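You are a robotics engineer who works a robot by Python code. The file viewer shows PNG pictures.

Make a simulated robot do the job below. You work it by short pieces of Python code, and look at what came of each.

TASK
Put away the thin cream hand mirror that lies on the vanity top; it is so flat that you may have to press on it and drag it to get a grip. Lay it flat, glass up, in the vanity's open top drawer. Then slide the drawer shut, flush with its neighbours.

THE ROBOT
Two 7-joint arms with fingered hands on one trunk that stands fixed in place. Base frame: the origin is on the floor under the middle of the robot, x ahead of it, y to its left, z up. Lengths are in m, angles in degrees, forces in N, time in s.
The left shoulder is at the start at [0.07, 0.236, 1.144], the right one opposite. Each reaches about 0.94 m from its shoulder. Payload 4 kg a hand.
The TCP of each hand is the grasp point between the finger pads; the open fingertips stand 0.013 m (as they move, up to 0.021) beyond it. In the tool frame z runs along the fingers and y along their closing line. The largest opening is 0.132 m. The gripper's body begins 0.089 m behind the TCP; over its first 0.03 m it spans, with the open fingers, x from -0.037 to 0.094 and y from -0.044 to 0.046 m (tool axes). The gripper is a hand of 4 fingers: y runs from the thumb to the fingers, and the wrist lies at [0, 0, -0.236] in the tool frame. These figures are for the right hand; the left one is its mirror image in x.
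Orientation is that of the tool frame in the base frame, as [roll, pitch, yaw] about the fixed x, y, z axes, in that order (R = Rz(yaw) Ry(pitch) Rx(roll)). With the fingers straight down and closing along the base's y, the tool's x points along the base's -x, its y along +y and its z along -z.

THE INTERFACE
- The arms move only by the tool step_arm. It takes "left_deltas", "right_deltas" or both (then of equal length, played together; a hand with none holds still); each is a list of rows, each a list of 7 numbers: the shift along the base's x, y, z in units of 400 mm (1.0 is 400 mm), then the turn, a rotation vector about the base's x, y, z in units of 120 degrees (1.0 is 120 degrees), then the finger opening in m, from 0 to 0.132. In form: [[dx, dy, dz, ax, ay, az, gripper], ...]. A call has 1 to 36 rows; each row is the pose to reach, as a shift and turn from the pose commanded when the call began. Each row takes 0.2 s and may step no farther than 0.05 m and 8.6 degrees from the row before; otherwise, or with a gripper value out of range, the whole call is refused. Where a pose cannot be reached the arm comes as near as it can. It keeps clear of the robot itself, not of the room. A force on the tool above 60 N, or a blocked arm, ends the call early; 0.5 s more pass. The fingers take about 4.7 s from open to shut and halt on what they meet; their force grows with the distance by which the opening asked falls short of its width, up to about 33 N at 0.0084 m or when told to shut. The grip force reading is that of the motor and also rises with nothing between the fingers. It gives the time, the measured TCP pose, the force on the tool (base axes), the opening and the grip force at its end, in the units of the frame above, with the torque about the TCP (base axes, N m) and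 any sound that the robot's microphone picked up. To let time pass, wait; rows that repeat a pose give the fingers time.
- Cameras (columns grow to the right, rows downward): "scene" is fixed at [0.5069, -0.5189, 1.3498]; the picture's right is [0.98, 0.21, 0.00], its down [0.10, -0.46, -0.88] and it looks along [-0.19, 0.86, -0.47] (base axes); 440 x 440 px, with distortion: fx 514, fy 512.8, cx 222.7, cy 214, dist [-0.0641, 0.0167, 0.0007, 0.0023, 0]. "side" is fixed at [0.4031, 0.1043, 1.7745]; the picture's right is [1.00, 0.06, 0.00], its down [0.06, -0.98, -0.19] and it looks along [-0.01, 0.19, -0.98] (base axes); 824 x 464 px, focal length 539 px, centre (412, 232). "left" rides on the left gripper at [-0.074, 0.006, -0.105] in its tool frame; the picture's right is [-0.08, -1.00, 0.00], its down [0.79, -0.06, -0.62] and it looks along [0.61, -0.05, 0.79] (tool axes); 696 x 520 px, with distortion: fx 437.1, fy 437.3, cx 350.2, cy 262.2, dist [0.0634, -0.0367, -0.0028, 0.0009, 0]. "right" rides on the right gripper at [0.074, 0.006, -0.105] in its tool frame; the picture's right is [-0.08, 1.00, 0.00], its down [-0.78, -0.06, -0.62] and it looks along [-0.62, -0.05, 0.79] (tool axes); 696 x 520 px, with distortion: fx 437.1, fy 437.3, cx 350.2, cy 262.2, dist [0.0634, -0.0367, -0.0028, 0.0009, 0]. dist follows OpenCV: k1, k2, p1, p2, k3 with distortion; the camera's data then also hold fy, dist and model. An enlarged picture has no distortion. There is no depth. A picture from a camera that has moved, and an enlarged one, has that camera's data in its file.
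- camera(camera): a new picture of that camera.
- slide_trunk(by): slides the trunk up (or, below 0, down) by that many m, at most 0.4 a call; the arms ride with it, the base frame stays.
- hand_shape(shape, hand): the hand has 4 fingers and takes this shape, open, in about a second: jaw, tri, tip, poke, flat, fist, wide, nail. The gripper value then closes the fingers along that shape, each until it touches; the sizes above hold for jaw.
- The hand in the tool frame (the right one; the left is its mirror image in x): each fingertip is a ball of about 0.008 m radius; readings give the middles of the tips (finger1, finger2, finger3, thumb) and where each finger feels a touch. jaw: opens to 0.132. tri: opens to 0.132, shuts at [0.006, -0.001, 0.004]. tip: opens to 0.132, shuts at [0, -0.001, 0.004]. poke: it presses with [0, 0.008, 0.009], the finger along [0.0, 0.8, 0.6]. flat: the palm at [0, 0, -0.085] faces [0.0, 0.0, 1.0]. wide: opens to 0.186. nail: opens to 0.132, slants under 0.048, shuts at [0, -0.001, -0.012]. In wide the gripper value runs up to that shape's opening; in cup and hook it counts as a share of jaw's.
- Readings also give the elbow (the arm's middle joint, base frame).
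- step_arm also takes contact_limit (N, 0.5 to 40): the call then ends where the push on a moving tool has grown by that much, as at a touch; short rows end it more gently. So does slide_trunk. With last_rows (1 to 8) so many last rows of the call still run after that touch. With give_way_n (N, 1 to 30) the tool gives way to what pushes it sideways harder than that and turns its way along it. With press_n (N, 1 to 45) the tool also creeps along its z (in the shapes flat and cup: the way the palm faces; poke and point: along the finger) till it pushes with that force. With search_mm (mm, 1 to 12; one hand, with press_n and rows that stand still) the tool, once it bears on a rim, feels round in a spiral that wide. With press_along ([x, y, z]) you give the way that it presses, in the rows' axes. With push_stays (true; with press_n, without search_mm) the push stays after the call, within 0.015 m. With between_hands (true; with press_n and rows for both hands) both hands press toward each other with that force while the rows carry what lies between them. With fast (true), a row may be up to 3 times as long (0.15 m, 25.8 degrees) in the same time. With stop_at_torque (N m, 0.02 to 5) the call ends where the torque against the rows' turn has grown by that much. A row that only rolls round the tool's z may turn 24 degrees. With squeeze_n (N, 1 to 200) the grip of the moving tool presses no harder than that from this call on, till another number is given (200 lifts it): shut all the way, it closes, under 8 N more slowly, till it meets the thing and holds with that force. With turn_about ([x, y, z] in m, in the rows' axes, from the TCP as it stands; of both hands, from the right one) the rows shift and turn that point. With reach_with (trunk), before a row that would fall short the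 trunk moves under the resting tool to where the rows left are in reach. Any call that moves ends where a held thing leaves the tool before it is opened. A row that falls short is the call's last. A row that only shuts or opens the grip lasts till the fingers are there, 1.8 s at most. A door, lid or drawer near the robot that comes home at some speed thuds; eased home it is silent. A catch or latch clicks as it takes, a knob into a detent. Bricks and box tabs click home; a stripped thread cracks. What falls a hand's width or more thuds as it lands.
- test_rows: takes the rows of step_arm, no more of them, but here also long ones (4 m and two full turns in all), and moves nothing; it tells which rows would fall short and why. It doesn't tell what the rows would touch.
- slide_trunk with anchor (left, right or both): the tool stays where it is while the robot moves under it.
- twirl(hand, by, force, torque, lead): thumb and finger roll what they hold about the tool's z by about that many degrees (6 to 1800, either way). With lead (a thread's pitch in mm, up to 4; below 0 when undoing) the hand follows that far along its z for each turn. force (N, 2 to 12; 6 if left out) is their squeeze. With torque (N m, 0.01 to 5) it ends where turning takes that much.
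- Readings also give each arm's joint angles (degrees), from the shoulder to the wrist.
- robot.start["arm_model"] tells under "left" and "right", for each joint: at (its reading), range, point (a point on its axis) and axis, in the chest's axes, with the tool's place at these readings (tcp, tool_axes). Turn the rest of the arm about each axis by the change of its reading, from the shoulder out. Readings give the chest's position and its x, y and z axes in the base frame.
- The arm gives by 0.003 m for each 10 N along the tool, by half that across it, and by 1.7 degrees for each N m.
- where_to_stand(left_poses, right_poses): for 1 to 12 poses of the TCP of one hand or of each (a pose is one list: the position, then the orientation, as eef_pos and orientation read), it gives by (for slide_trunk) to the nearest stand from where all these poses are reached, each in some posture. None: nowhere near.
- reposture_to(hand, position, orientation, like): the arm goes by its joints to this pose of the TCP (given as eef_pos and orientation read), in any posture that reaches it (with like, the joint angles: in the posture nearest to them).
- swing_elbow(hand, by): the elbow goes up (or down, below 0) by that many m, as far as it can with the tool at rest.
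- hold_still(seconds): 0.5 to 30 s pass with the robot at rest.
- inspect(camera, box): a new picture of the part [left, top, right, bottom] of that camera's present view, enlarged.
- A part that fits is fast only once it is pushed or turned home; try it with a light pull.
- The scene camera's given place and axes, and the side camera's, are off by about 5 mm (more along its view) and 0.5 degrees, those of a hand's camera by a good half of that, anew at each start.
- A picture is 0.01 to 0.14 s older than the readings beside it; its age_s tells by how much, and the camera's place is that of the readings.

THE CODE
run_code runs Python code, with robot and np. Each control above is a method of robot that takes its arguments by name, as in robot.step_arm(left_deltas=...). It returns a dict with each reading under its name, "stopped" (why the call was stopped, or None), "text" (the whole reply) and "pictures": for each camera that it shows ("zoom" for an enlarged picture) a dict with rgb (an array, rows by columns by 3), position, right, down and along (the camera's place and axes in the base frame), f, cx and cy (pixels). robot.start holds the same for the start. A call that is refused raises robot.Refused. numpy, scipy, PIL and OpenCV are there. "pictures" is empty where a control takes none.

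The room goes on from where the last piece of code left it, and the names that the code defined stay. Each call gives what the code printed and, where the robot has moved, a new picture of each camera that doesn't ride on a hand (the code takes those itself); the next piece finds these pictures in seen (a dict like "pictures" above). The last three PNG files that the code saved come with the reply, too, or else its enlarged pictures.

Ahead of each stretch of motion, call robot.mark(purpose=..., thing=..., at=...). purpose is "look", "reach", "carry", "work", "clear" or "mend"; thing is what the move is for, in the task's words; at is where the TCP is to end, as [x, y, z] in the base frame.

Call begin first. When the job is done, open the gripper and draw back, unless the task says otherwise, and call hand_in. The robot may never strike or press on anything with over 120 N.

Request:
begin()

```text
The code runs in /workdir/runs/start0.
time: 0.0
left_eef_pos: [0.3989, 0.5205, 1.1245]
left_orientation: [-180.0, -0.1, 180.0]
left_force: [0.1, -0.5, 0.2]
left_torque: [0.0, 0.0, 0.0]
left_gripper_width: 0.1317
left_gripper_force: 0.0
left_shape: jaw
left_fingertips: [[-0.0235, 0.0744, 0.0048], [0.0004, 0.0742, 0.0058], [0.0228, 0.0738, 0.0048], [0.0, -0.0757, 0.0038]]
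left_joint angles: [139.9, -4.6, 95.8, 95.1, 83.7, 49.3, -90.7]
left_elbow: [0.2965, 0.2386, 1.4088]
right_eef_pos: [0.4831, 0.0355, 1.0811]
right_orientation: [-180.0, -0.1, -180.0]
right_force: [-0.2, -0.3, 0.5]
right_torque: [-0.01, 0.01, 0.02]
right_gripper_width: 0.1317
right_gripper_force: 0.0
right_shape: jaw
right_fingertips: [[0.023, 0.0732, 0.006], [0.0004, 0.0736, 0.0046], [-0.0225, 0.0743, 0.0046], [0.0002, -0.0747, 0.003]]
right_joint angles: [132.7, 2.3, -104.1, 83.9, -83.7, 43.6, 78.7]
right_elbow: [0.332, -0.2187, 1.3732]
trunk travel left (down, up): [-0.623, 0.317]
chest position: [0.0018, 0.0006, 1.1445]
chest axes: [[1.0, -0.0002, -0.0016], [0.0002, 1.0, -0.0007], [0.0016, 0.0007, 1.0]]
at 0 s; pictures: scene, side
```

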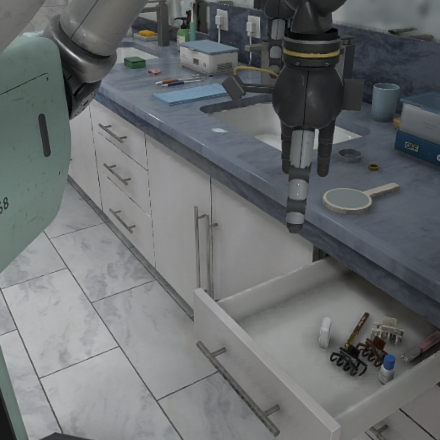

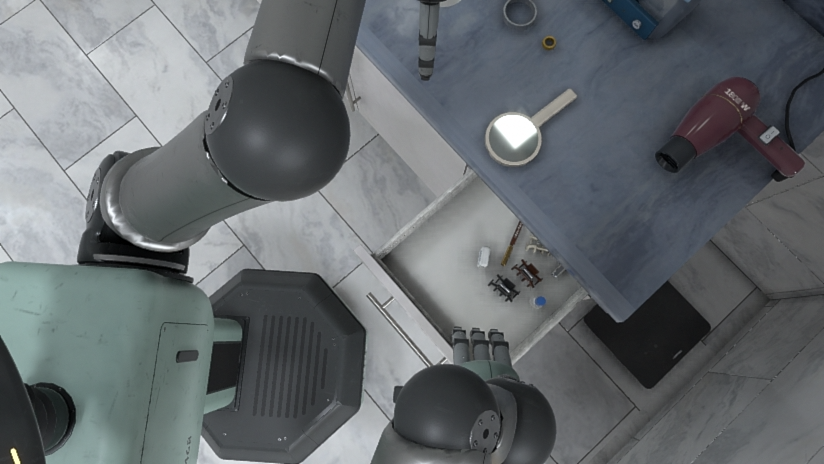

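```python
from PIL import Image
import cv2
print(robot.start.keys())
for k,v in robot.start['pictures'].items():
    print(k,{a:b for a,b in v.items() if a!='rgb'})
print(robot.start['arm_model'])
def save(p,name,s=1):
    im=Image.fromarray(p['rgb'])
    if s!=1: im=im.resize((int(im.width*s),int(im.height*s)),Image.LANCZOS)
    im.save(name)
z1=robot.inspect(camera='side',box=[465,70,605,190])
z2=robot.inspect(camera='scene',box=[305,150,415,240])
z3=robot.inspect(camera='side',box=[350,150,630,390])
for z in (z1,z2,z3):
    p=z['pictures']['zoom']; print(p['rgb'].shape,{a:b for a,b in p.items() if a!='rgb'})
```

```text
dict_keys(['stopped', 'text', 'time', 'left_eef_pos', 'left_orientation', 'left_force', 'left_torque', 'left_gripper_width', 'left_gripper_force', 'left_shape', 'left_fingertips', 'left_joint angles', 'left_elbow', 'right_eef_pos', 'right_orientation', 'right_force', 'right_torque', 'right_gripper_width', 'right_gripper_force', 'right_shape', 'right_fingertips', 'right_joint angles', 'right_elbow', 'trunk travel left (down, up)', 'chest position', 'chest axes', 'pictures', 'arm_model'])
scene {'position': array([ 0.5069, -0.5189,  1.3498]), 'right': array([0.9775, 0.211 , 0.    ]), 'down': array([ 0.1002, -0.4641, -0.8801]), 'along': array([-0.1857,  0.8603, -0.4748]), 'f': 514.0, 'cx': 222.7, 'cy': 214.0, 'fy': 512.8, 'dist': array([-0.0641,  0.0167,  0.0007,  0.0023,  0.    ]), 'model': 'radial', 'age_s': 0.057}
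right {'position': array([0.4102, 0.043 , 1.1867]), 'right': array([ 0.0785,  0.9969, -0.001 ]), 'down': array([ 0.7849, -0.0611,  0.6167]), 'along': array([ 0.6147, -0.0492, -0.7872]), 'f': 437.1, 'cx': 350.2, 'cy': 262.2, 'fy': 437.3, 'dist': array([ 0.0634, -0.0367, -0.0028,  0.0009,  0.    ]), 'model': 'radial', 'age_s': 0.029}
left {'position': array([0.4738, 0.5237, 1.2299]), 'right': array([ 7.72e-02, -9.97e-01,  7.00e-04]), 'down': array([-0.7852, -0.0603,  0.6164]), 'along': array([-0.6145, -0.0481, -0.7875]), 'f': 437.1, 'cx': 350.2, 'cy': 262.2, 'fy': 437.3, 'dist': array([ 0.0634, -0.0367, -0.0028,  0.0009,  0.    ]), 'model': 'radial', 'age_s': 0.031}
side {'position': array([0.4031, 0.1043, 1.7745]), 'right': array([0.9981, 0.0608, 0.    ]), 'down': array([ 0.0597, -0.9794, -0.193 ]), 'along': array([-0.0117,  0.1926, -0.9812]), 'f': 539.1, 'cx': 412.0, 'cy': 232.0, 'age_s': 0.084}
{'left': {'at': [139.87, -4.64, 95.83, 95.12, 83.66, 49.31, -90.71], 'range': [[-66.0, 170.0], [-23.0, 147.0], [-147.0, 147.0], [2.0, 144.0], [-84.0, 84.0], [-115.0, 115.0], [-172.0, 172.0]], 'point': [[0.0682, 0.1615, -0.0007], [0.0682, 0.2348, -0.0007], [0.135, 0.2263, 0.0788], [0.295, 0.2376, 0.2643], [0.3355, 0.5166, 0.2682], [0.3951, 0.5173, 0.2171], [0.3952, 0.5174, 0.1621]], 'axis': [[0.0, -1.0, -0.0007], [-0.7656, -0.0004, 0.6433], [-0.6412, 0.0814, -0.763], [-0.7564, 0.1009, 0.6463], [-0.6502, -0.0074, -0.7597], [-0.0121, 0.9999, 0.0006], [-0.0022, -0.0006, 1.0]], 'slides': [False, False, False, False, False, False, False], 'tcp': [0.3956, 0.5175, -0.0192], 'tool_axes': [[-1.0, 0.0003, -0.0022], [0.0003, 1.0, 0.0006], [0.0022, 0.0006, -1.0]]}, 'right': {'at': [132.75, 2.26, -104.06, 83.9, -83.66, 43.65, 78.68], 'range': [[-66.0, 170.0], [-23.0, 147.0], [-147.0, 147.0], [2.0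, 144.0], [-84.0, 84.0], [-115.0, 115.0], [-172.0, 172.0]], 'point': [[0.0682, -0.163, -0.001], [0.0682, -0.2363, -0.001], [0.1445, -0.2404, 0.0698], [0.3287, -0.2197, 0.2302], [0.4266, 0.0447, 0.23], [0.4799, 0.0341, 0.1733], [0.48, 0.0342, 0.1183]], 'axis': [[0.0, -1.0, -0.0007], [0.68, 0.0005, -0.7332], [0.7327, -0.0399, 0.6794], [-0.6526, 0.2423, 0.718], [0.708, -0.1428, 0.6917], [0.1964, 0.9805, 0.0014], [0.0022, 0.001, -1.0]], 'slides': [False, False, False, False, False, False, False], 'tcp': [0.4804, 0.0343, -0.063], 'tool_axes': [[-1.0, 0.0001, -0.0022], [0.0001, 1.0, 0.001], [0.0022, 0.001, -1.0]]}}
(464, 824, 3) {'position': array([0.4031, 0.1043, 1.7745]), 'right': array([0.9981, 0.0608, 0.    ]), 'down': array([ 0.0597, -0.9794, -0.193 ]), 'along': array([-0.0117,  0.1926, -0.9812]), 'f': 2084.4, 'cx': -63.6, 'cy': 626.4, 'age_s': 0.084}
(440, 440, 3) {'position': array([ 0.5069, -0.5189,  1.3498]), 'right': array([0.9775, 0.211 , 0.    ]), 'down': array([ 0.1002, -0.4641, -0.8801]), 'along': array([-0.1857,  0.8603, -0.4748]), 'f': 2032.5, 'cx': -325.8, 'cy': 296.1, 'age_s': 0.057}
(464, 824, 3) {'position': array([0.4031, 0.1043, 1.7745]), 'right': array([0.9981, 0.0608, 0.    ]), 'down': array([ 0.0597, -0.9794, -0.193 ]), 'along': array([-0.0117,  0.1926, -0.9812]), 'f': 1042.2, 'cx': 261.2, 'cy': 158.5, 'age_s': 0.084}
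at 0 s; pictures: 002_zoom.png, 003_zoom.png, 004_zoom.png
```

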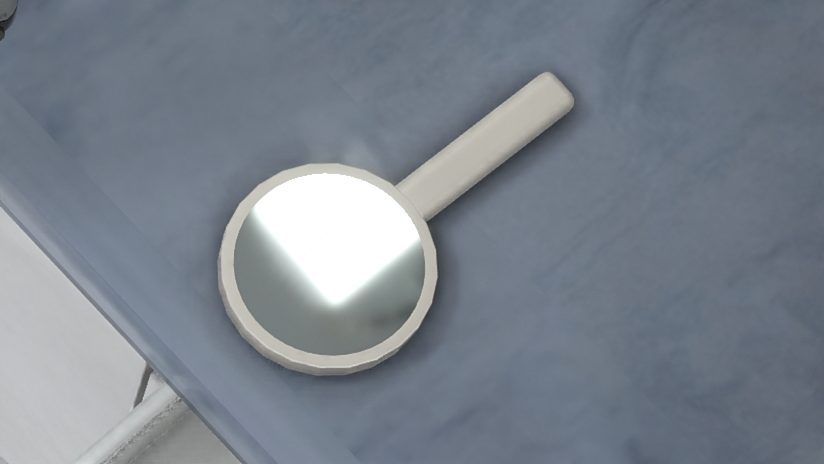

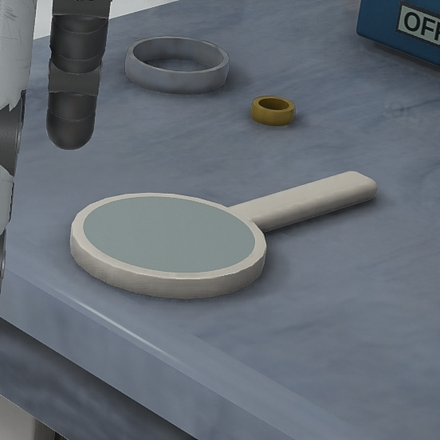

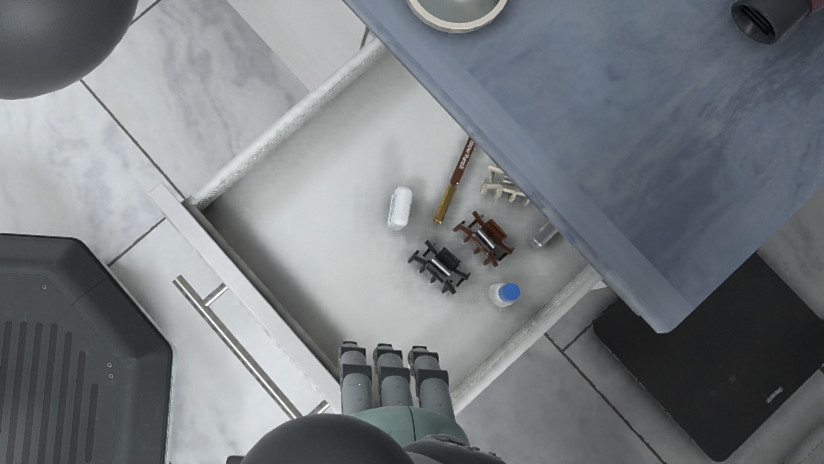

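```python
R0=robot.camera(camera='right')['pictures']['right']
L0=robot.camera(camera='left')['pictures']['left']
S0=robot.camera(camera='scene')['pictures']['scene']
D0=robot.camera(camera='side')['pictures']['side']
save(R0,'r0.png',1.5);save(L0,'l0.png',1.5);save(S0,'s0.png',2.5)
```

```text
at 0 s; pictures: r0.png, l0.png, s0.png
```

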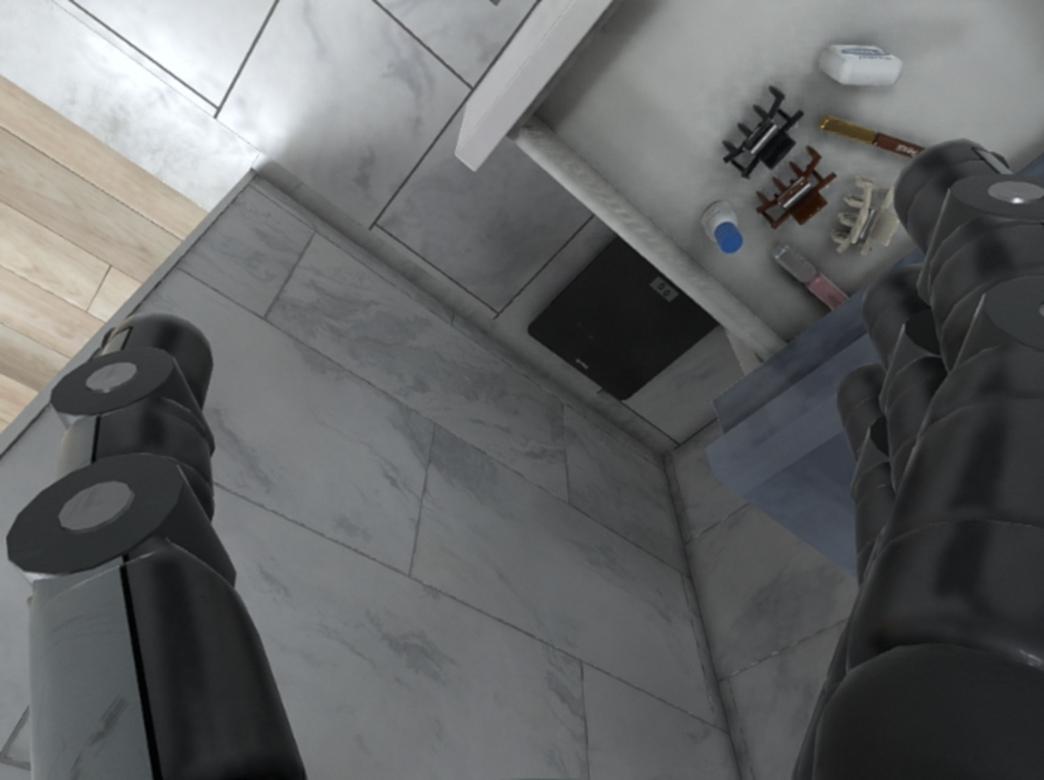

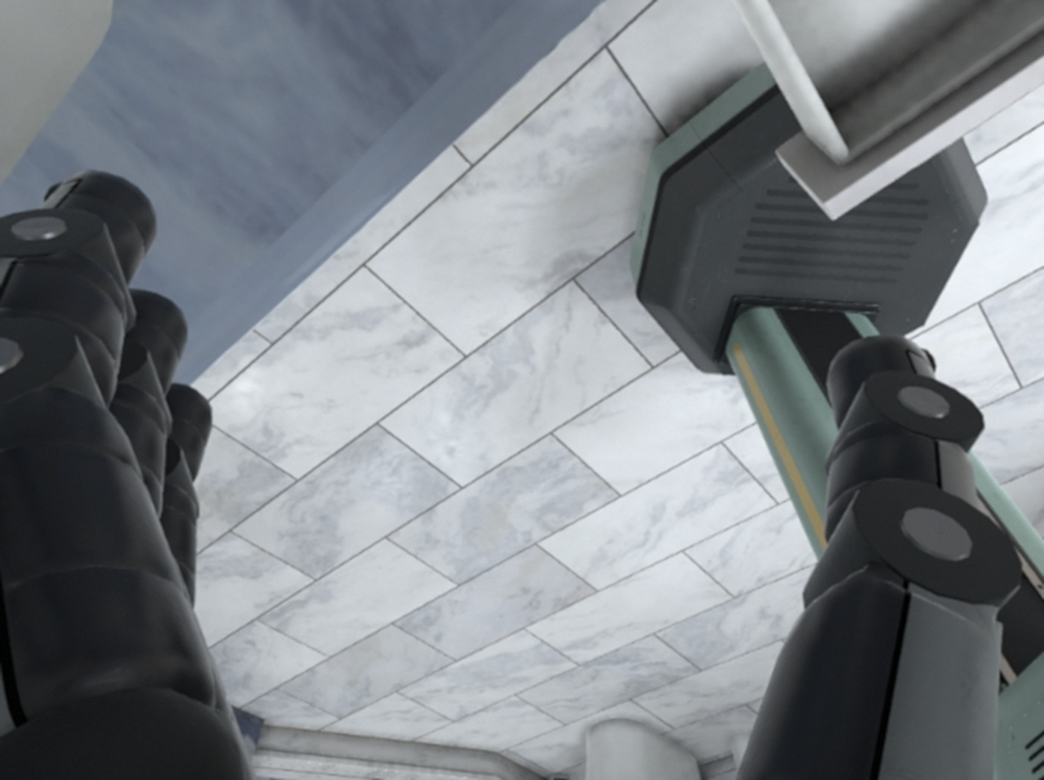

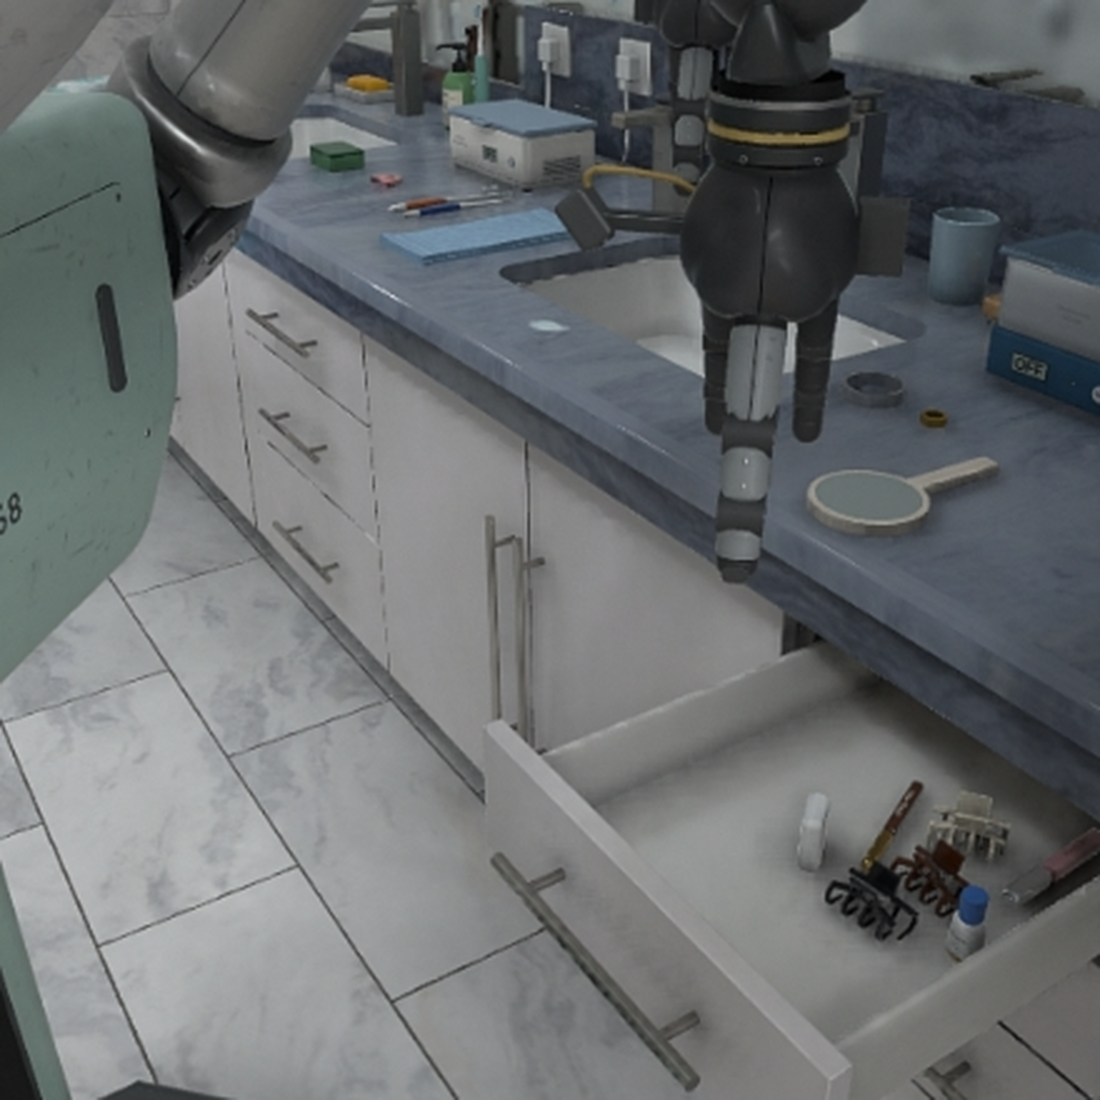

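```python
from scipy.spatial.transform import Rotation as Rot
def ray(p,u,v):
    f=p['f'];fy=p.get('fy',f)
    if 'dist' in p and p['dist'] is not None:
        K=np.array([[f,0,p['cx']],[0,fy,p['cy']],[0,0,1.]])
        x,y=cv2.undistortPoints(np.array([[[u,v]]],float),K,np.array(p['dist'],float))[0,0]
    else: x,y=(u-p['cx'])/f,(v-p['cy'])/fy
    d=np.array(p['along'])+x*np.array(p['right'])+y*np.array(p['down'])
    return np.array(p['position'],float),d/np.linalg.norm(d)
def onz(p,u,v,z):
    o,d=ray(p,u,v); return o+d*(z-o[2])/d[2]
def tri(*obs):
    A=np.zeros((3,3));b=np.zeros(3);rs=[]
    for p,u,v in obs:
        o,d=ray(p,u,v);M=np.eye(3)-np.outer(d,d);A+=M;b+=M@o;rs.append((o,M))
    X=np.linalg.solve(A,b)
    return X.round(4),[round(float(np.linalg.norm(M@(X-o))),4) for o,M in rs]
def proj(p,X):
    X=np.atleast_2d(X)-np.array(p['position'])
    Rm=np.array([p['right'],p['down'],p['along']]);C=X@Rm.T
    f=p['f'];fy=p.get('fy',f)
    K=np.array([[f,0,p['cx']],[0,fy,p['cy']],[0,0,1.]])
    d=np.array(p['dist'],float) if p.get('dist') is not None else np.zeros(5)
    return cv2.projectPoints(C,np.zeros(3),np.zeros(3),K,d)[0][:,0]
Z1,Z2,Z3=[z['pictures']['zoom'] for z in (z1,z2,z3)]
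print('mirror ctr',tri((Z1,329.5,264.5),(Z2,168,235)))
print('handle end',tri((Z1,561,85),(Z2,364,176)))
print('blue cap',tri((Z3,509,292),(S0,975/2.5,893/2.5),(R0,730/1.5,241/1.5)))
print('front corner outer',tri((Z3,150,193),(S0,486/2.5,726/2.5),(L0,833/1.5,219/1.5)))
print('front corner inner',tri((Z3,161,184),(S0,501/2.5,720/2.5)))
print('front corner right outer',tri((S0,831/2.5,1081/2.5),(R0,456/1.5,154/1.5)))
print('front corner right inner',tri((S0,851/2.5,1070/2.5),(R0,474/1.5,169/1.5)))
print('pencil end',tri((Z3,437,222),(S0,866/2.5,866/2.5),(R0,822/1.5,123/1.5)))
Z4=robot.inspect(camera='scene',box=[320,165,405,230])['pictures']['zoom']
Z5=robot.inspect(camera='scene',box=[180,225,400,440])['pictures']['zoom']
Z6=robot.inspect(camera='side',box=[345,160,545,320])['pictures']['zoom']
save(Z4,'a.png',2);save(Z5,'b.png',2);save(Z6,'c.png',1.5)
```

```text
mirror ctr (array([0.5595, 0.4587, 0.8765]), [0.0011, 0.0011])
handle end (array([0.6641, 0.5522, 0.878 ]), [0.0008, 0.0008])
blue cap (array([0.6502, 0.1883, 0.7068]), [0.0026, 0.0027, 0.0048])
front corner outer (array([0.2802, 0.2671, 0.7378]), [0.0017, 0.0006, 0.0013])
front corner inner (array([0.2911, 0.2749, 0.7404]), [0.0006, 0.0006])
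front corner right outer (array([ 0.5546, -0.0151,  0.7394]), [0.0011, 0.0011])
front corner right inner (array([ 0.5656, -0.0044,  0.7385]), [0.0011, 0.0011])
pencil end (array([0.5834, 0.2631, 0.652 ]), [0.0032, 0.0017, 0.0046])
at 0 s; pictures: a.png, b.png, c.png
```

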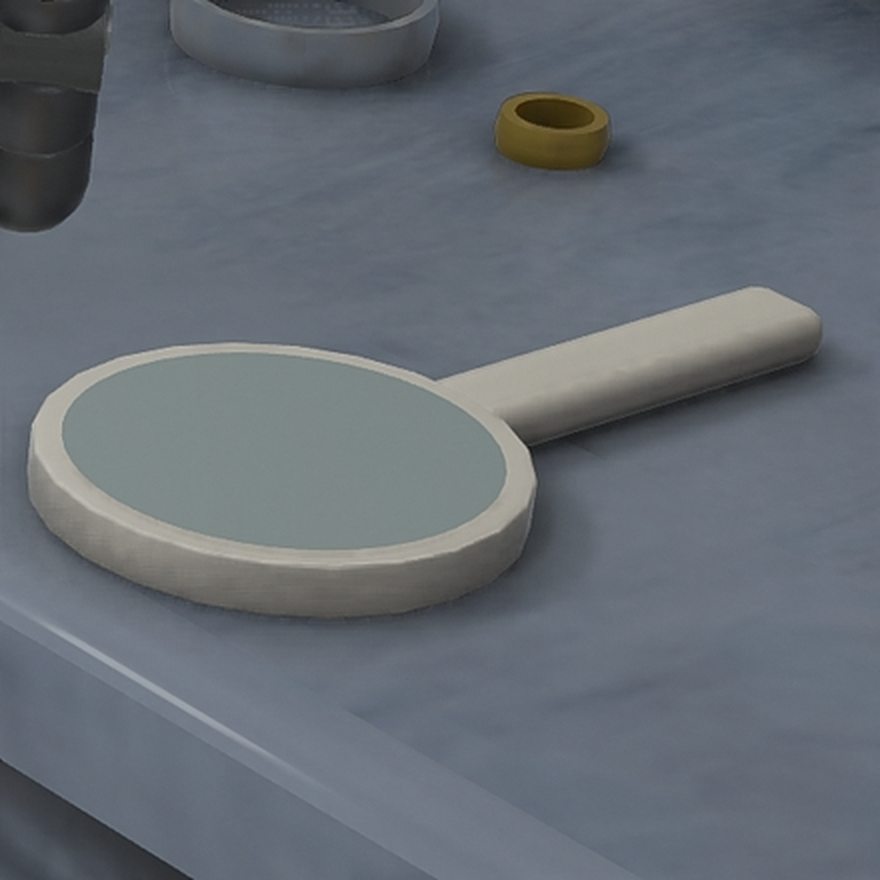

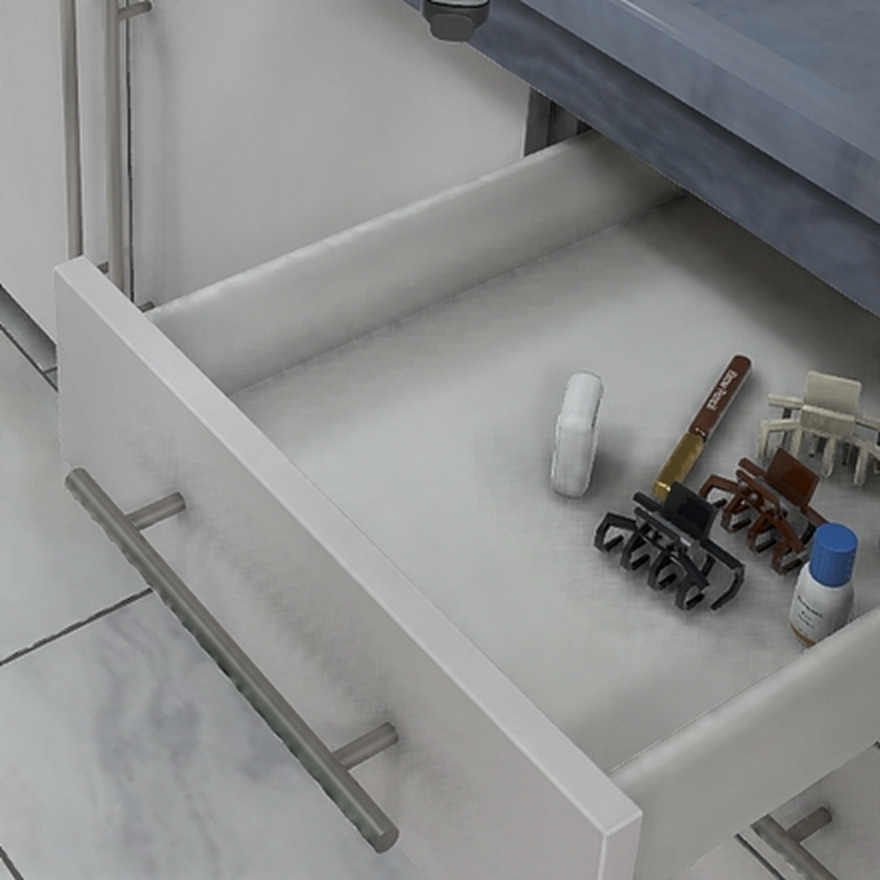

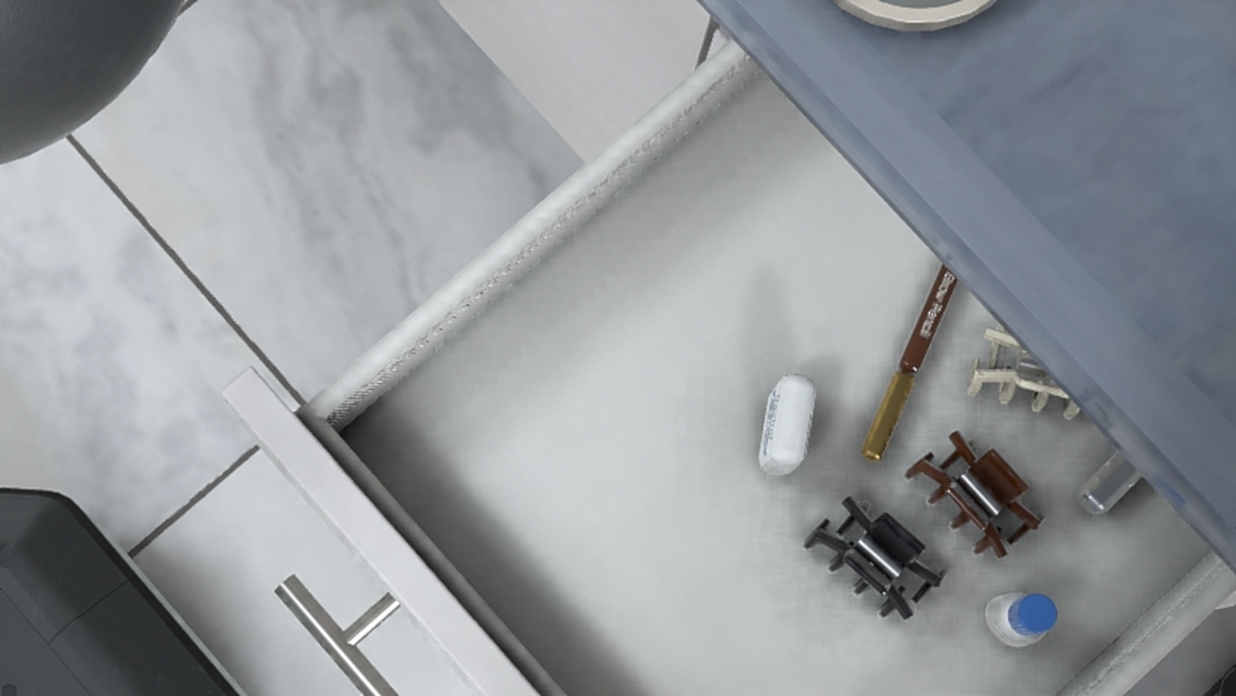

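```python
th=np.radians(44.2)
U=np.array([np.cos(th),np.sin(th),0]);V=np.array([-np.sin(th),np.cos(th),0]);Zv=np.array([0,0,1.])
def uv(X): X=np.array(X);return np.array([X@U,X@V,X[2]]).round(4)
def W(u,v,z): return u*U+v*V+z*Zv
print('front corners',uv([0.2802, 0.2671, 0.7378]),uv([0.5546,-0.0151,0.7394]),uv([0.2911,0.2749,0.7404]))
print('mirror',uv([0.5595,0.4587,0.8765]),uv([0.6641,0.5522,0.878]))
zt=0.877
for n,(a,b) in dict(l=(222,264),r=(438,264),t=(329,163),b=(329,367),h1=(394,186),h2=(425,220),h3=(547,70),h4=(576,103)).items():
    print(n,onz(Z1,a,b,zt).round(4),uv(onz(Z1,a,b,zt)))
for n,(a,b) in dict(l=(31,432),r=(537,475),front=(315,562),back=(260,342),gl=(285,450)).items():
    print(n,onz(Z4,a/2,b/2,zt).round(4))
P=onz(Z4,315/2,563/2,zt)
for t in (0.008,0.01,0.012,0.014): print(t,proj(Z4,P-[0,0,t])*2)
def rect(p,z,u0,u1,v0,v1,s=1500,name=None):
    us=np.arange(u1,u0,-1/s);vs=np.arange(v1,v0,-1/s)
    UU,VV=np.meshgrid(us,vs,indexing='ij')
    X=UU[...,None]*U+VV[...,None]*V+z*Zv
    px=proj(p,X.reshape(-1,3)).reshape(len(us),len(vs),2).astype(np.float32)
    im=cv2.remap(p['rgb'],px[...,0],px[...,1],cv2.INTER_CUBIC).copy()
    for u in np.arange(np.ceil(u0*20)/20,u1,0.05):
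        r=int((u1-u)*s);cv2.line(im,(0,r),(im.shape[1],r),(255,0,0),1);cv2.putText(im,'%.2f'%u,(2,r-2),0,0.45,(255,255,0),1)
    for v in np.arange(np.ceil(v0*20)/20,v1,0.05):
        c=int((v1-v)*s);cv2.line(im,(c,0),(c,im.shape[0]),(255,0,0),1);cv2.putText(im,'%.2f'%v,(c+2,12),0,0.45,(255,255,0),1)
    if name: Image.fromarray(im).save(name)
    return im
rect(D0,0.866,0.55,1.05,-0.5,0.2,name='a.png');rect(D0,0.647,0.3,0.85,-0.5,0.1,name='b.png');rect(S0,0.647,0.3,0.85,-0.5,0.1,name='c.png');
```

```text
front corners [ 0.3871 -0.0039  0.7378] [ 0.3871 -0.3975  0.7394] [ 0.4003 -0.0059  0.7404]
mirror [ 0.7209 -0.0612  0.8765] [ 0.8611 -0.0671  0.878 ]
l [0.5117 0.4559 0.877 ] [ 0.6847 -0.0299  0.877 ]
r [0.6097 0.4618 0.877 ] [ 0.7591 -0.0939  0.877 ]
t [0.559  0.5078 0.877 ] [ 0.7548 -0.0257  0.877 ]
b [0.5614 0.4099 0.877 ] [ 0.6883 -0.0975  0.877 ]
h1 [0.589  0.4983 0.877 ] [ 0.7697 -0.0534  0.877 ]
h2 [0.6034 0.4827 0.877 ] [ 0.7691 -0.0747  0.877 ]
h3 [0.6587 0.5598 0.877 ] [ 0.8625 -0.0579  0.877 ]
h4 [0.6721 0.5442 0.877 ] [ 0.8613 -0.0784  0.877 ]
l [0.5089 0.4559 0.877 ]
r [0.6081 0.4576 0.877 ]
front [0.5648 0.4104 0.877 ]
back [0.5539 0.5089 0.877 ]
gl [0.5591 0.4584 0.877 ]
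0.008 [[310.09589706 599.61951965]]
0.01 [[308.87666554 608.72582136]]
0.012 [[307.65970749 617.81514279]]
0.014 [[306.44501656 626.88753137]]
at 0 s; pictures: a.png, b.png, c.png
```

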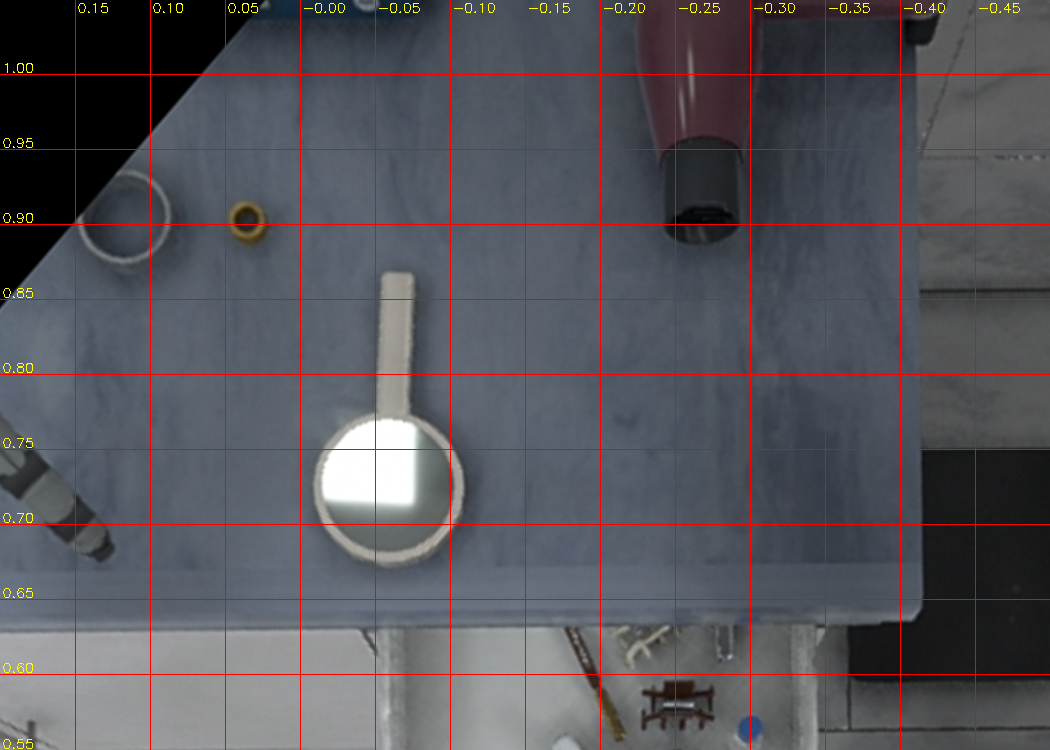

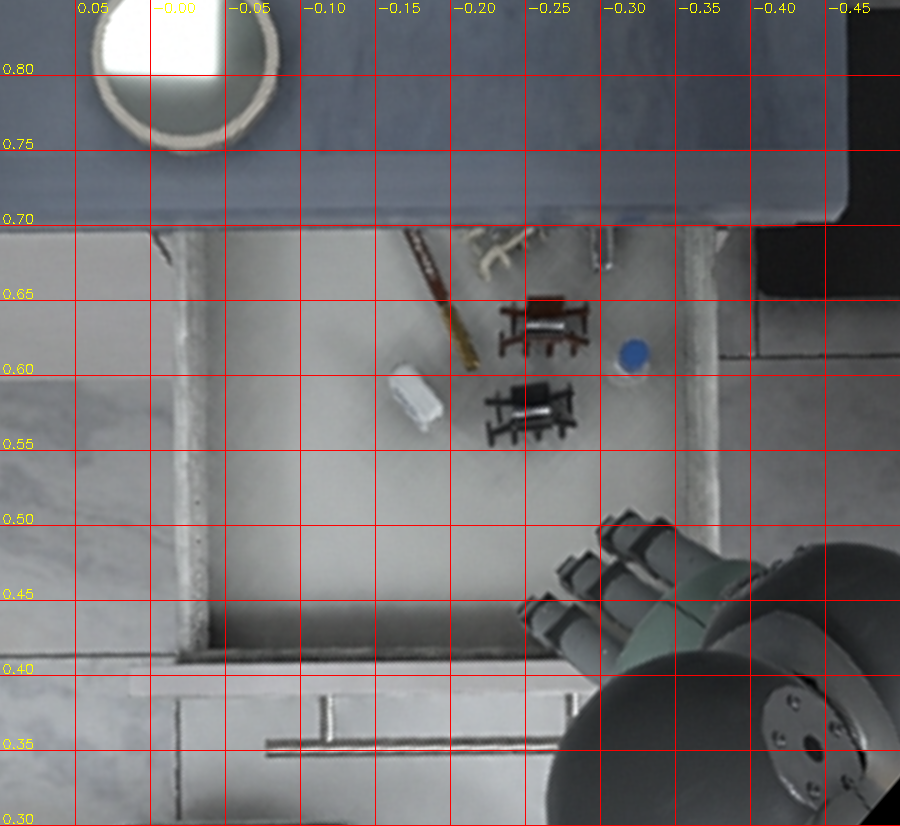

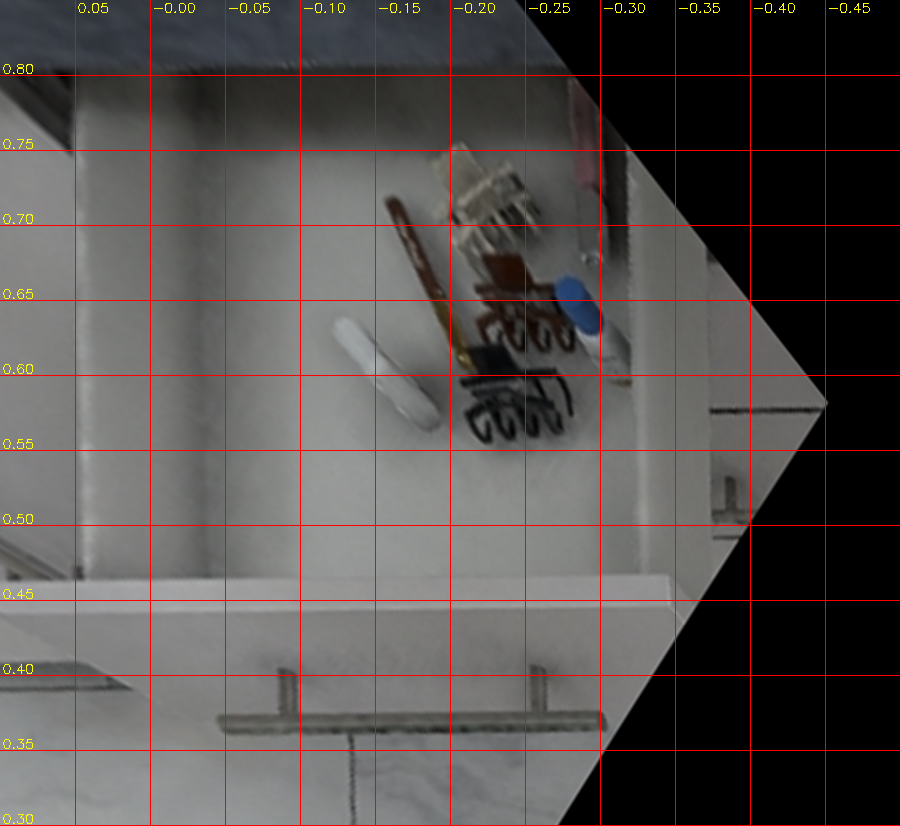

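```python
state=dict(robot.start)
def upd(r):
    for k,v in r.items():
        if k not in('pictures',): state[k]=v
    return r
def pose(h): return np.array(state[h+'_eef_pos'],float),Rot.from_euler('xyz',state[h+'_orientation'],degrees=True)
def Rdown(yaw): return Rot.from_euler('z',yaw,degrees=True)*Rot.from_euler('xyz',[180,0,180],degrees=True)
def row(h,P,R,g):
    p0,r0=pose(h)
    return [*((np.array(P)-p0)/0.4),*((R*r0.inv()).as_rotvec(degrees=True)/120),float(g)]
def show(r,h):
    print('stopped',r['stopped'],'t',r['time'])
    for k,v in r.items():
        if k.startswith(h) or k in('chest position',) or 'sound' in k: print(' ',k,v)
rows=[row('left',[0.56,0.459,0.93],Rdown(41.5),0.12),row('left',[0.56,0.459,0.878],Rdown(41.5),0.12),row('left',[0.56,0.459,0.92],Rdown(41.5),0.1),
 row('left',W(0.48,-0.145,0.91),Rdown(60),0.1),row('left',W(0.48,-0.145,0.78),Rdown(60),0.1),row('left',W(0.485,-0.145,0.658),Rdown(60),0.1)]
print(robot.test_rows(left_deltas=rows)['text'])
for i in range(1,6): print(i,robot.test_rows(left_deltas=rows[:i])['text'])
Z7=robot.inspect(camera='scene',box=[210,0,390,240])['pictures']['zoom'];save(Z7,'a.png',2)
Z8=robot.inspect(camera='side',box=[420,300,560,400])['pictures']['zoom'];save(Z8,'b.png',1)
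```

```text
left hand would fall short: row 4, 5, 6 (row 4: the arm would meet the robot's body; short by 0.108 m and 8.0 degrees; another posture of the arm reaches the last pose; with reach_with the robot looks for a place from which the rows are in reach)
left fingertips at the last pose, as now bent (base frame): [[0.395, 0.289, 0.653], [0.384, 0.269, 0.653], [0.372, 0.249, 0.653], [0.514, 0.194, 0.654]]
1 every row is in reach
left fingertips at the last pose, as now bent (base frame): [[0.527, 0.527, 0.925], [0.51, 0.512, 0.925], [0.493, 0.497, 0.925], [0.61, 0.4, 0.926]]
2 every row is in reach
left fingertips at the last pose, as now bent (base frame): [[0.527, 0.527, 0.873], [0.51, 0.512, 0.873], [0.493, 0.497, 0.873], [0.61, 0.4, 0.874]]
3 every row is in reach
left fingertips at the last pose, as now bent (base frame): [[0.527, 0.527, 0.915], [0.51, 0.512, 0.915], [0.493, 0.497, 0.915], [0.61, 0.4, 0.916]]
4 left hand would fall short: row 4 (row 4: the arm would meet the robot's body; short by 0.108 m and 8.0 degrees; another posture of the arm reaches the last pose; with reach_with the robot looks for a place from which the rows are in reach)
left fingertips at the last pose, as now bent (base frame): [[0.392, 0.285, 0.905], [0.38, 0.265, 0.905], [0.369, 0.245, 0.905], [0.51, 0.19, 0.906]]
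5 left hand would fall short: row 4, 5 (row 4: the arm would meet the robot's body; short by 0.108 m and 8.0 degrees; another posture of the arm reaches the last pose; with reach_with the robot looks for a place from which the rows are in reach)
left fingertips at the last pose, as now bent (base frame): [[0.392, 0.285, 0.775], [0.38, 0.265, 0.775], [0.369, 0.245, 0.775], [0.51, 0.19, 0.776]]
at 0 s; pictures: scene, side, a.png, b.png
```

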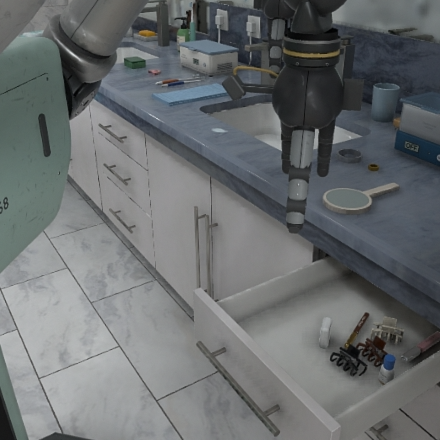

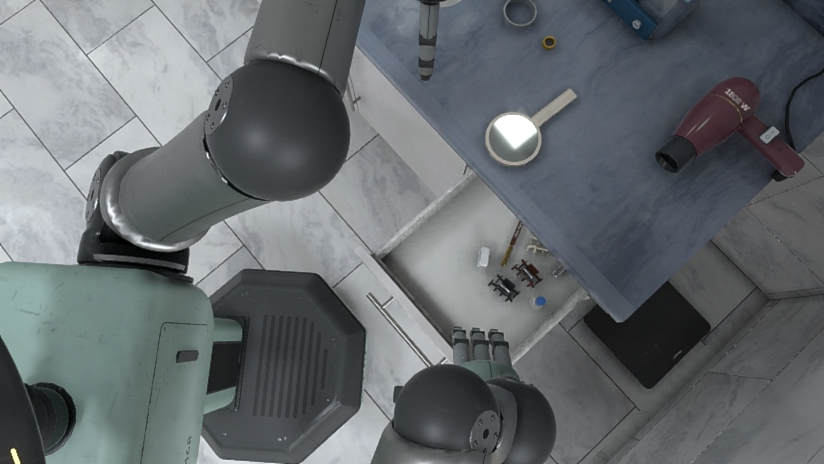

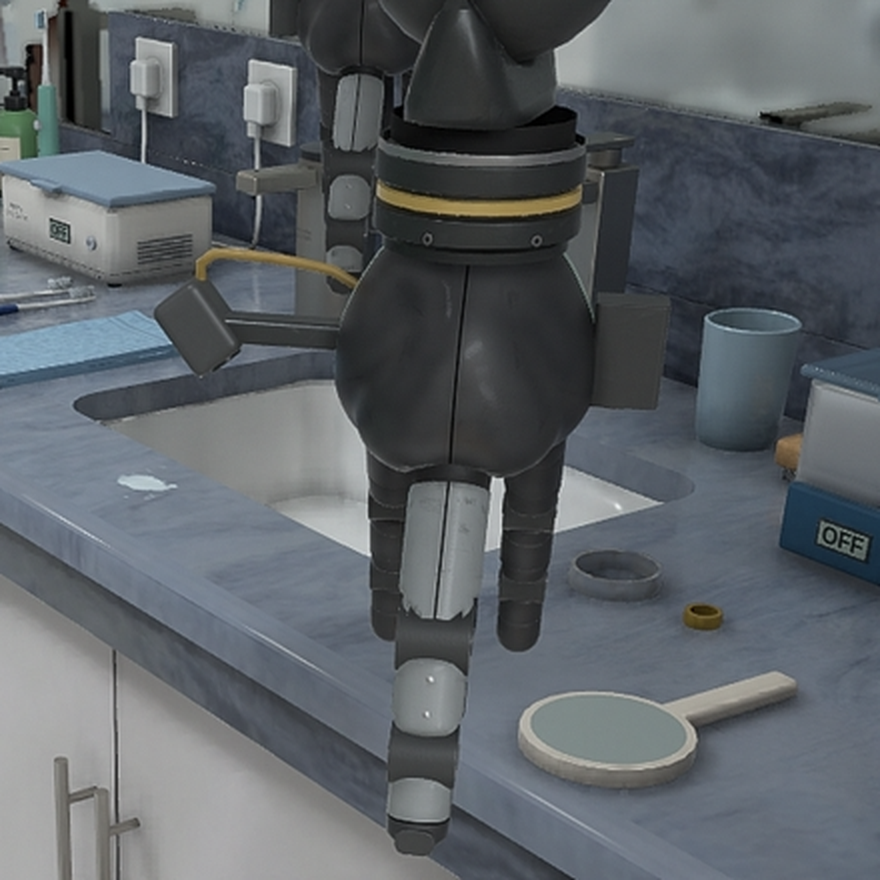

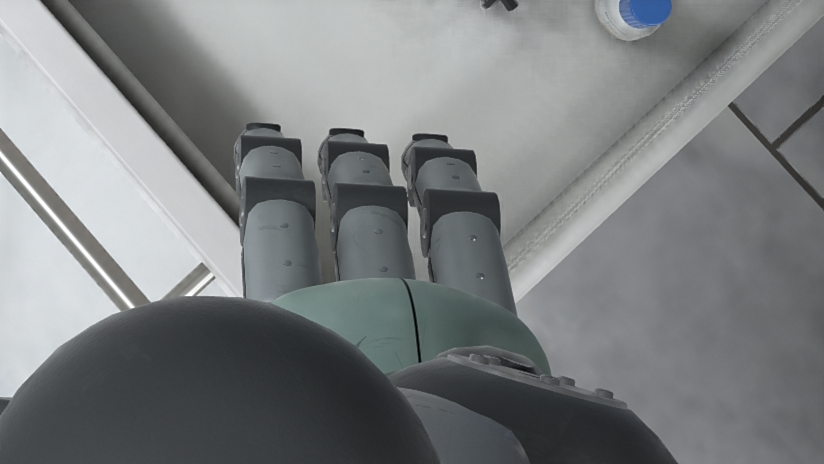

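```python
print('bar left end',uv(tri((Z6,285/1.5,583/1.5),(Z5,76/2,478/2))[0]))
print('post left base',uv(tri((Z6,394/1.5,600/1.5),(Z5,181/2,502/2))[0]))
print('post right base',uv(tri((Z3,325,404),(Z5,392/2,734/2))[0]))
print('side wall top',uv(tri((Z6,300/1.5,408/1.5),(Z5,143/2,314/2))[0]))
# door edge (vertical line): intersect in xy
def xyint(a,b):
    (o1,d1),(o2,d2)=ray(*a),ray(*b)
    t=np.linalg.solve(np.array([d1[:2],-d2[:2]]).T,(o2-o1)[:2]);return uv(o1+t[0]*d1),uv(o2+t[1]*d2)
print('door edge',xyint((Z6,695/1.5,64/1.5),(Z5,529/2,90/2)))
def onu(p,a,b,u):
    o,d=ray(p,a,b);return uv(o+d*(u-o@U)/(d@U))
def onv(p,a,b,v):
    o,d=ray(p,a,b);return uv(o+d*(v-o@V)/(d@V))
print('front bottom',onu(Z5,62/2,458/2,0.387))
print('counter edge',uv(onz(Z4,130/2,672/2,0.865)),onu(Z4,100/2,822/2,0.64),onu(Z5,529/2,84/2,0.64),onu(Z5,529/2,84/2,0.67))
print('floor line',uv(onz(Z5,400/2,323/2,0.645)),uv(onz(Z6,500/1.5,303/1.5,0.645)))
print('floss', uv(onz(Z5,570/2,497/2,0.645)),uv(tri((Z5,583/2,393/2),(Z6,795/1.5,418/1.5))[0]))
def Rpush(tilt): return Rot.from_rotvec(-V*np.radians(tilt))*Rdown(44.2)
print(Rpush(65).as_matrix().round(2))
for tilt in (50,60,70):
  rr=[row('right',W(0.33,-0.22,0.73),Rpush(tilt),0.0)]*6
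  print(tilt,robot.test_rows(left_deltas=rows,right_deltas=rr)['text'])
Z9=robot.inspect(camera='right',box=[380,130,620,330])['pictures']['zoom'];save(Z9,'a.png',1.5)
Z10=robot.inspect(camera='scene',box=[280,200,400,300])['pictures']['zoom'];save(Z10,'b.png',2)
```

```text
bar left end [ 0.3514 -0.0821  0.6783]
post left base [ 0.3851 -0.1213  0.6777]
post right base [ 0.3855 -0.2805  0.6781]
side wall top [ 0.4123 -0.0331  0.7184]
door edge (array([0.6977, 0.0015, 0.5573]), array([0.6977, 0.0015, 0.7367]))
front bottom [ 3.870e-01 -4.000e-04  6.113e-01]
counter edge [ 0.6466 -0.0978  0.865 ] [ 0.64   -0.101   0.8356] [ 0.64   -0.0584  0.791 ] [ 0.67   -0.027   0.7648]
floor line [ 0.5806 -0.038   0.645 ] [ 0.5195 -0.0422  0.645 ]
floss [ 0.568  -0.1906  0.645 ] [ 0.5799 -0.1801  0.6979]
[[-0.3  -0.7   0.65]
 [-0.29  0.72  0.63]
 [-0.91  0.   -0.42]]
50 left hand would fall short: row 4, 5, 6 (row 4: the arm would meet the robot's body; short by 0.108 m and 8.0 degrees; another posture of the arm reaches the last pose; with reach_with the robot looks for a place from which the rows are in reach)
left fingertips at the last pose, as now bent (base frame): [[0.395, 0.289, 0.653], [0.384, 0.269, 0.653], [0.372, 0.249, 0.653], [0.514, 0.194, 0.654]]
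right fingertips at the last pose, as now bent (base frame): [[0.33, 0.117, 0.708], [0.341, 0.128, 0.726], [0.351, 0.138, 0.744], [0.444, 0.02, 0.727]]
60 left hand would fall short: row 4, 5, 6 (row 4: the arm would meet the robot's body; short by 0.119 m and 8.0 degrees; another posture of the arm reaches the last pose; with reach_with the robot looks for a place from which the rows are in reach)
left fingertips at the last pose, as now bent (base frame): [[0.395, 0.289, 0.653], [0.384, 0.269, 0.653], [0.372, 0.249, 0.653], [0.514, 0.194, 0.654]]
right fingertips at the last pose, as now bent (base frame): [[0.333, 0.12, 0.707], [0.341, 0.128, 0.727], [0.349, 0.136, 0.747], [0.444, 0.02, 0.727]]
70 left hand would fall short: row 4, 5, 6 (row 4: the arm would meet the robot's body; short by 0.119 m and 8.0 degrees; another posture of the arm reaches the last pose; with reach_with the robot looks for a place from which the rows are in reach)
right hand would fall short: row 1 (row 1: the arm would meet the robot's body; short by 0.076 m and 17.0 degrees; another posture of the arm reaches the last pose; with reach_with the robot looks for a place from which the rows are in reach)
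left fingertips at the last pose, as now bent (base frame): [[0.395, 0.289, 0.653], [0.384, 0.269, 0.653], [0.372, 0.249, 0.653], [0.514, 0.194, 0.654]]
right fingertips at the last pose, as now bent (base frame): [[0.336, 0.123, 0.706], [0.341, 0.128, 0.728], [0.347, 0.134, 0.749], [0.445, 0.021, 0.728]]
at 0 s; pictures: scene, side, a.png, b.png
```

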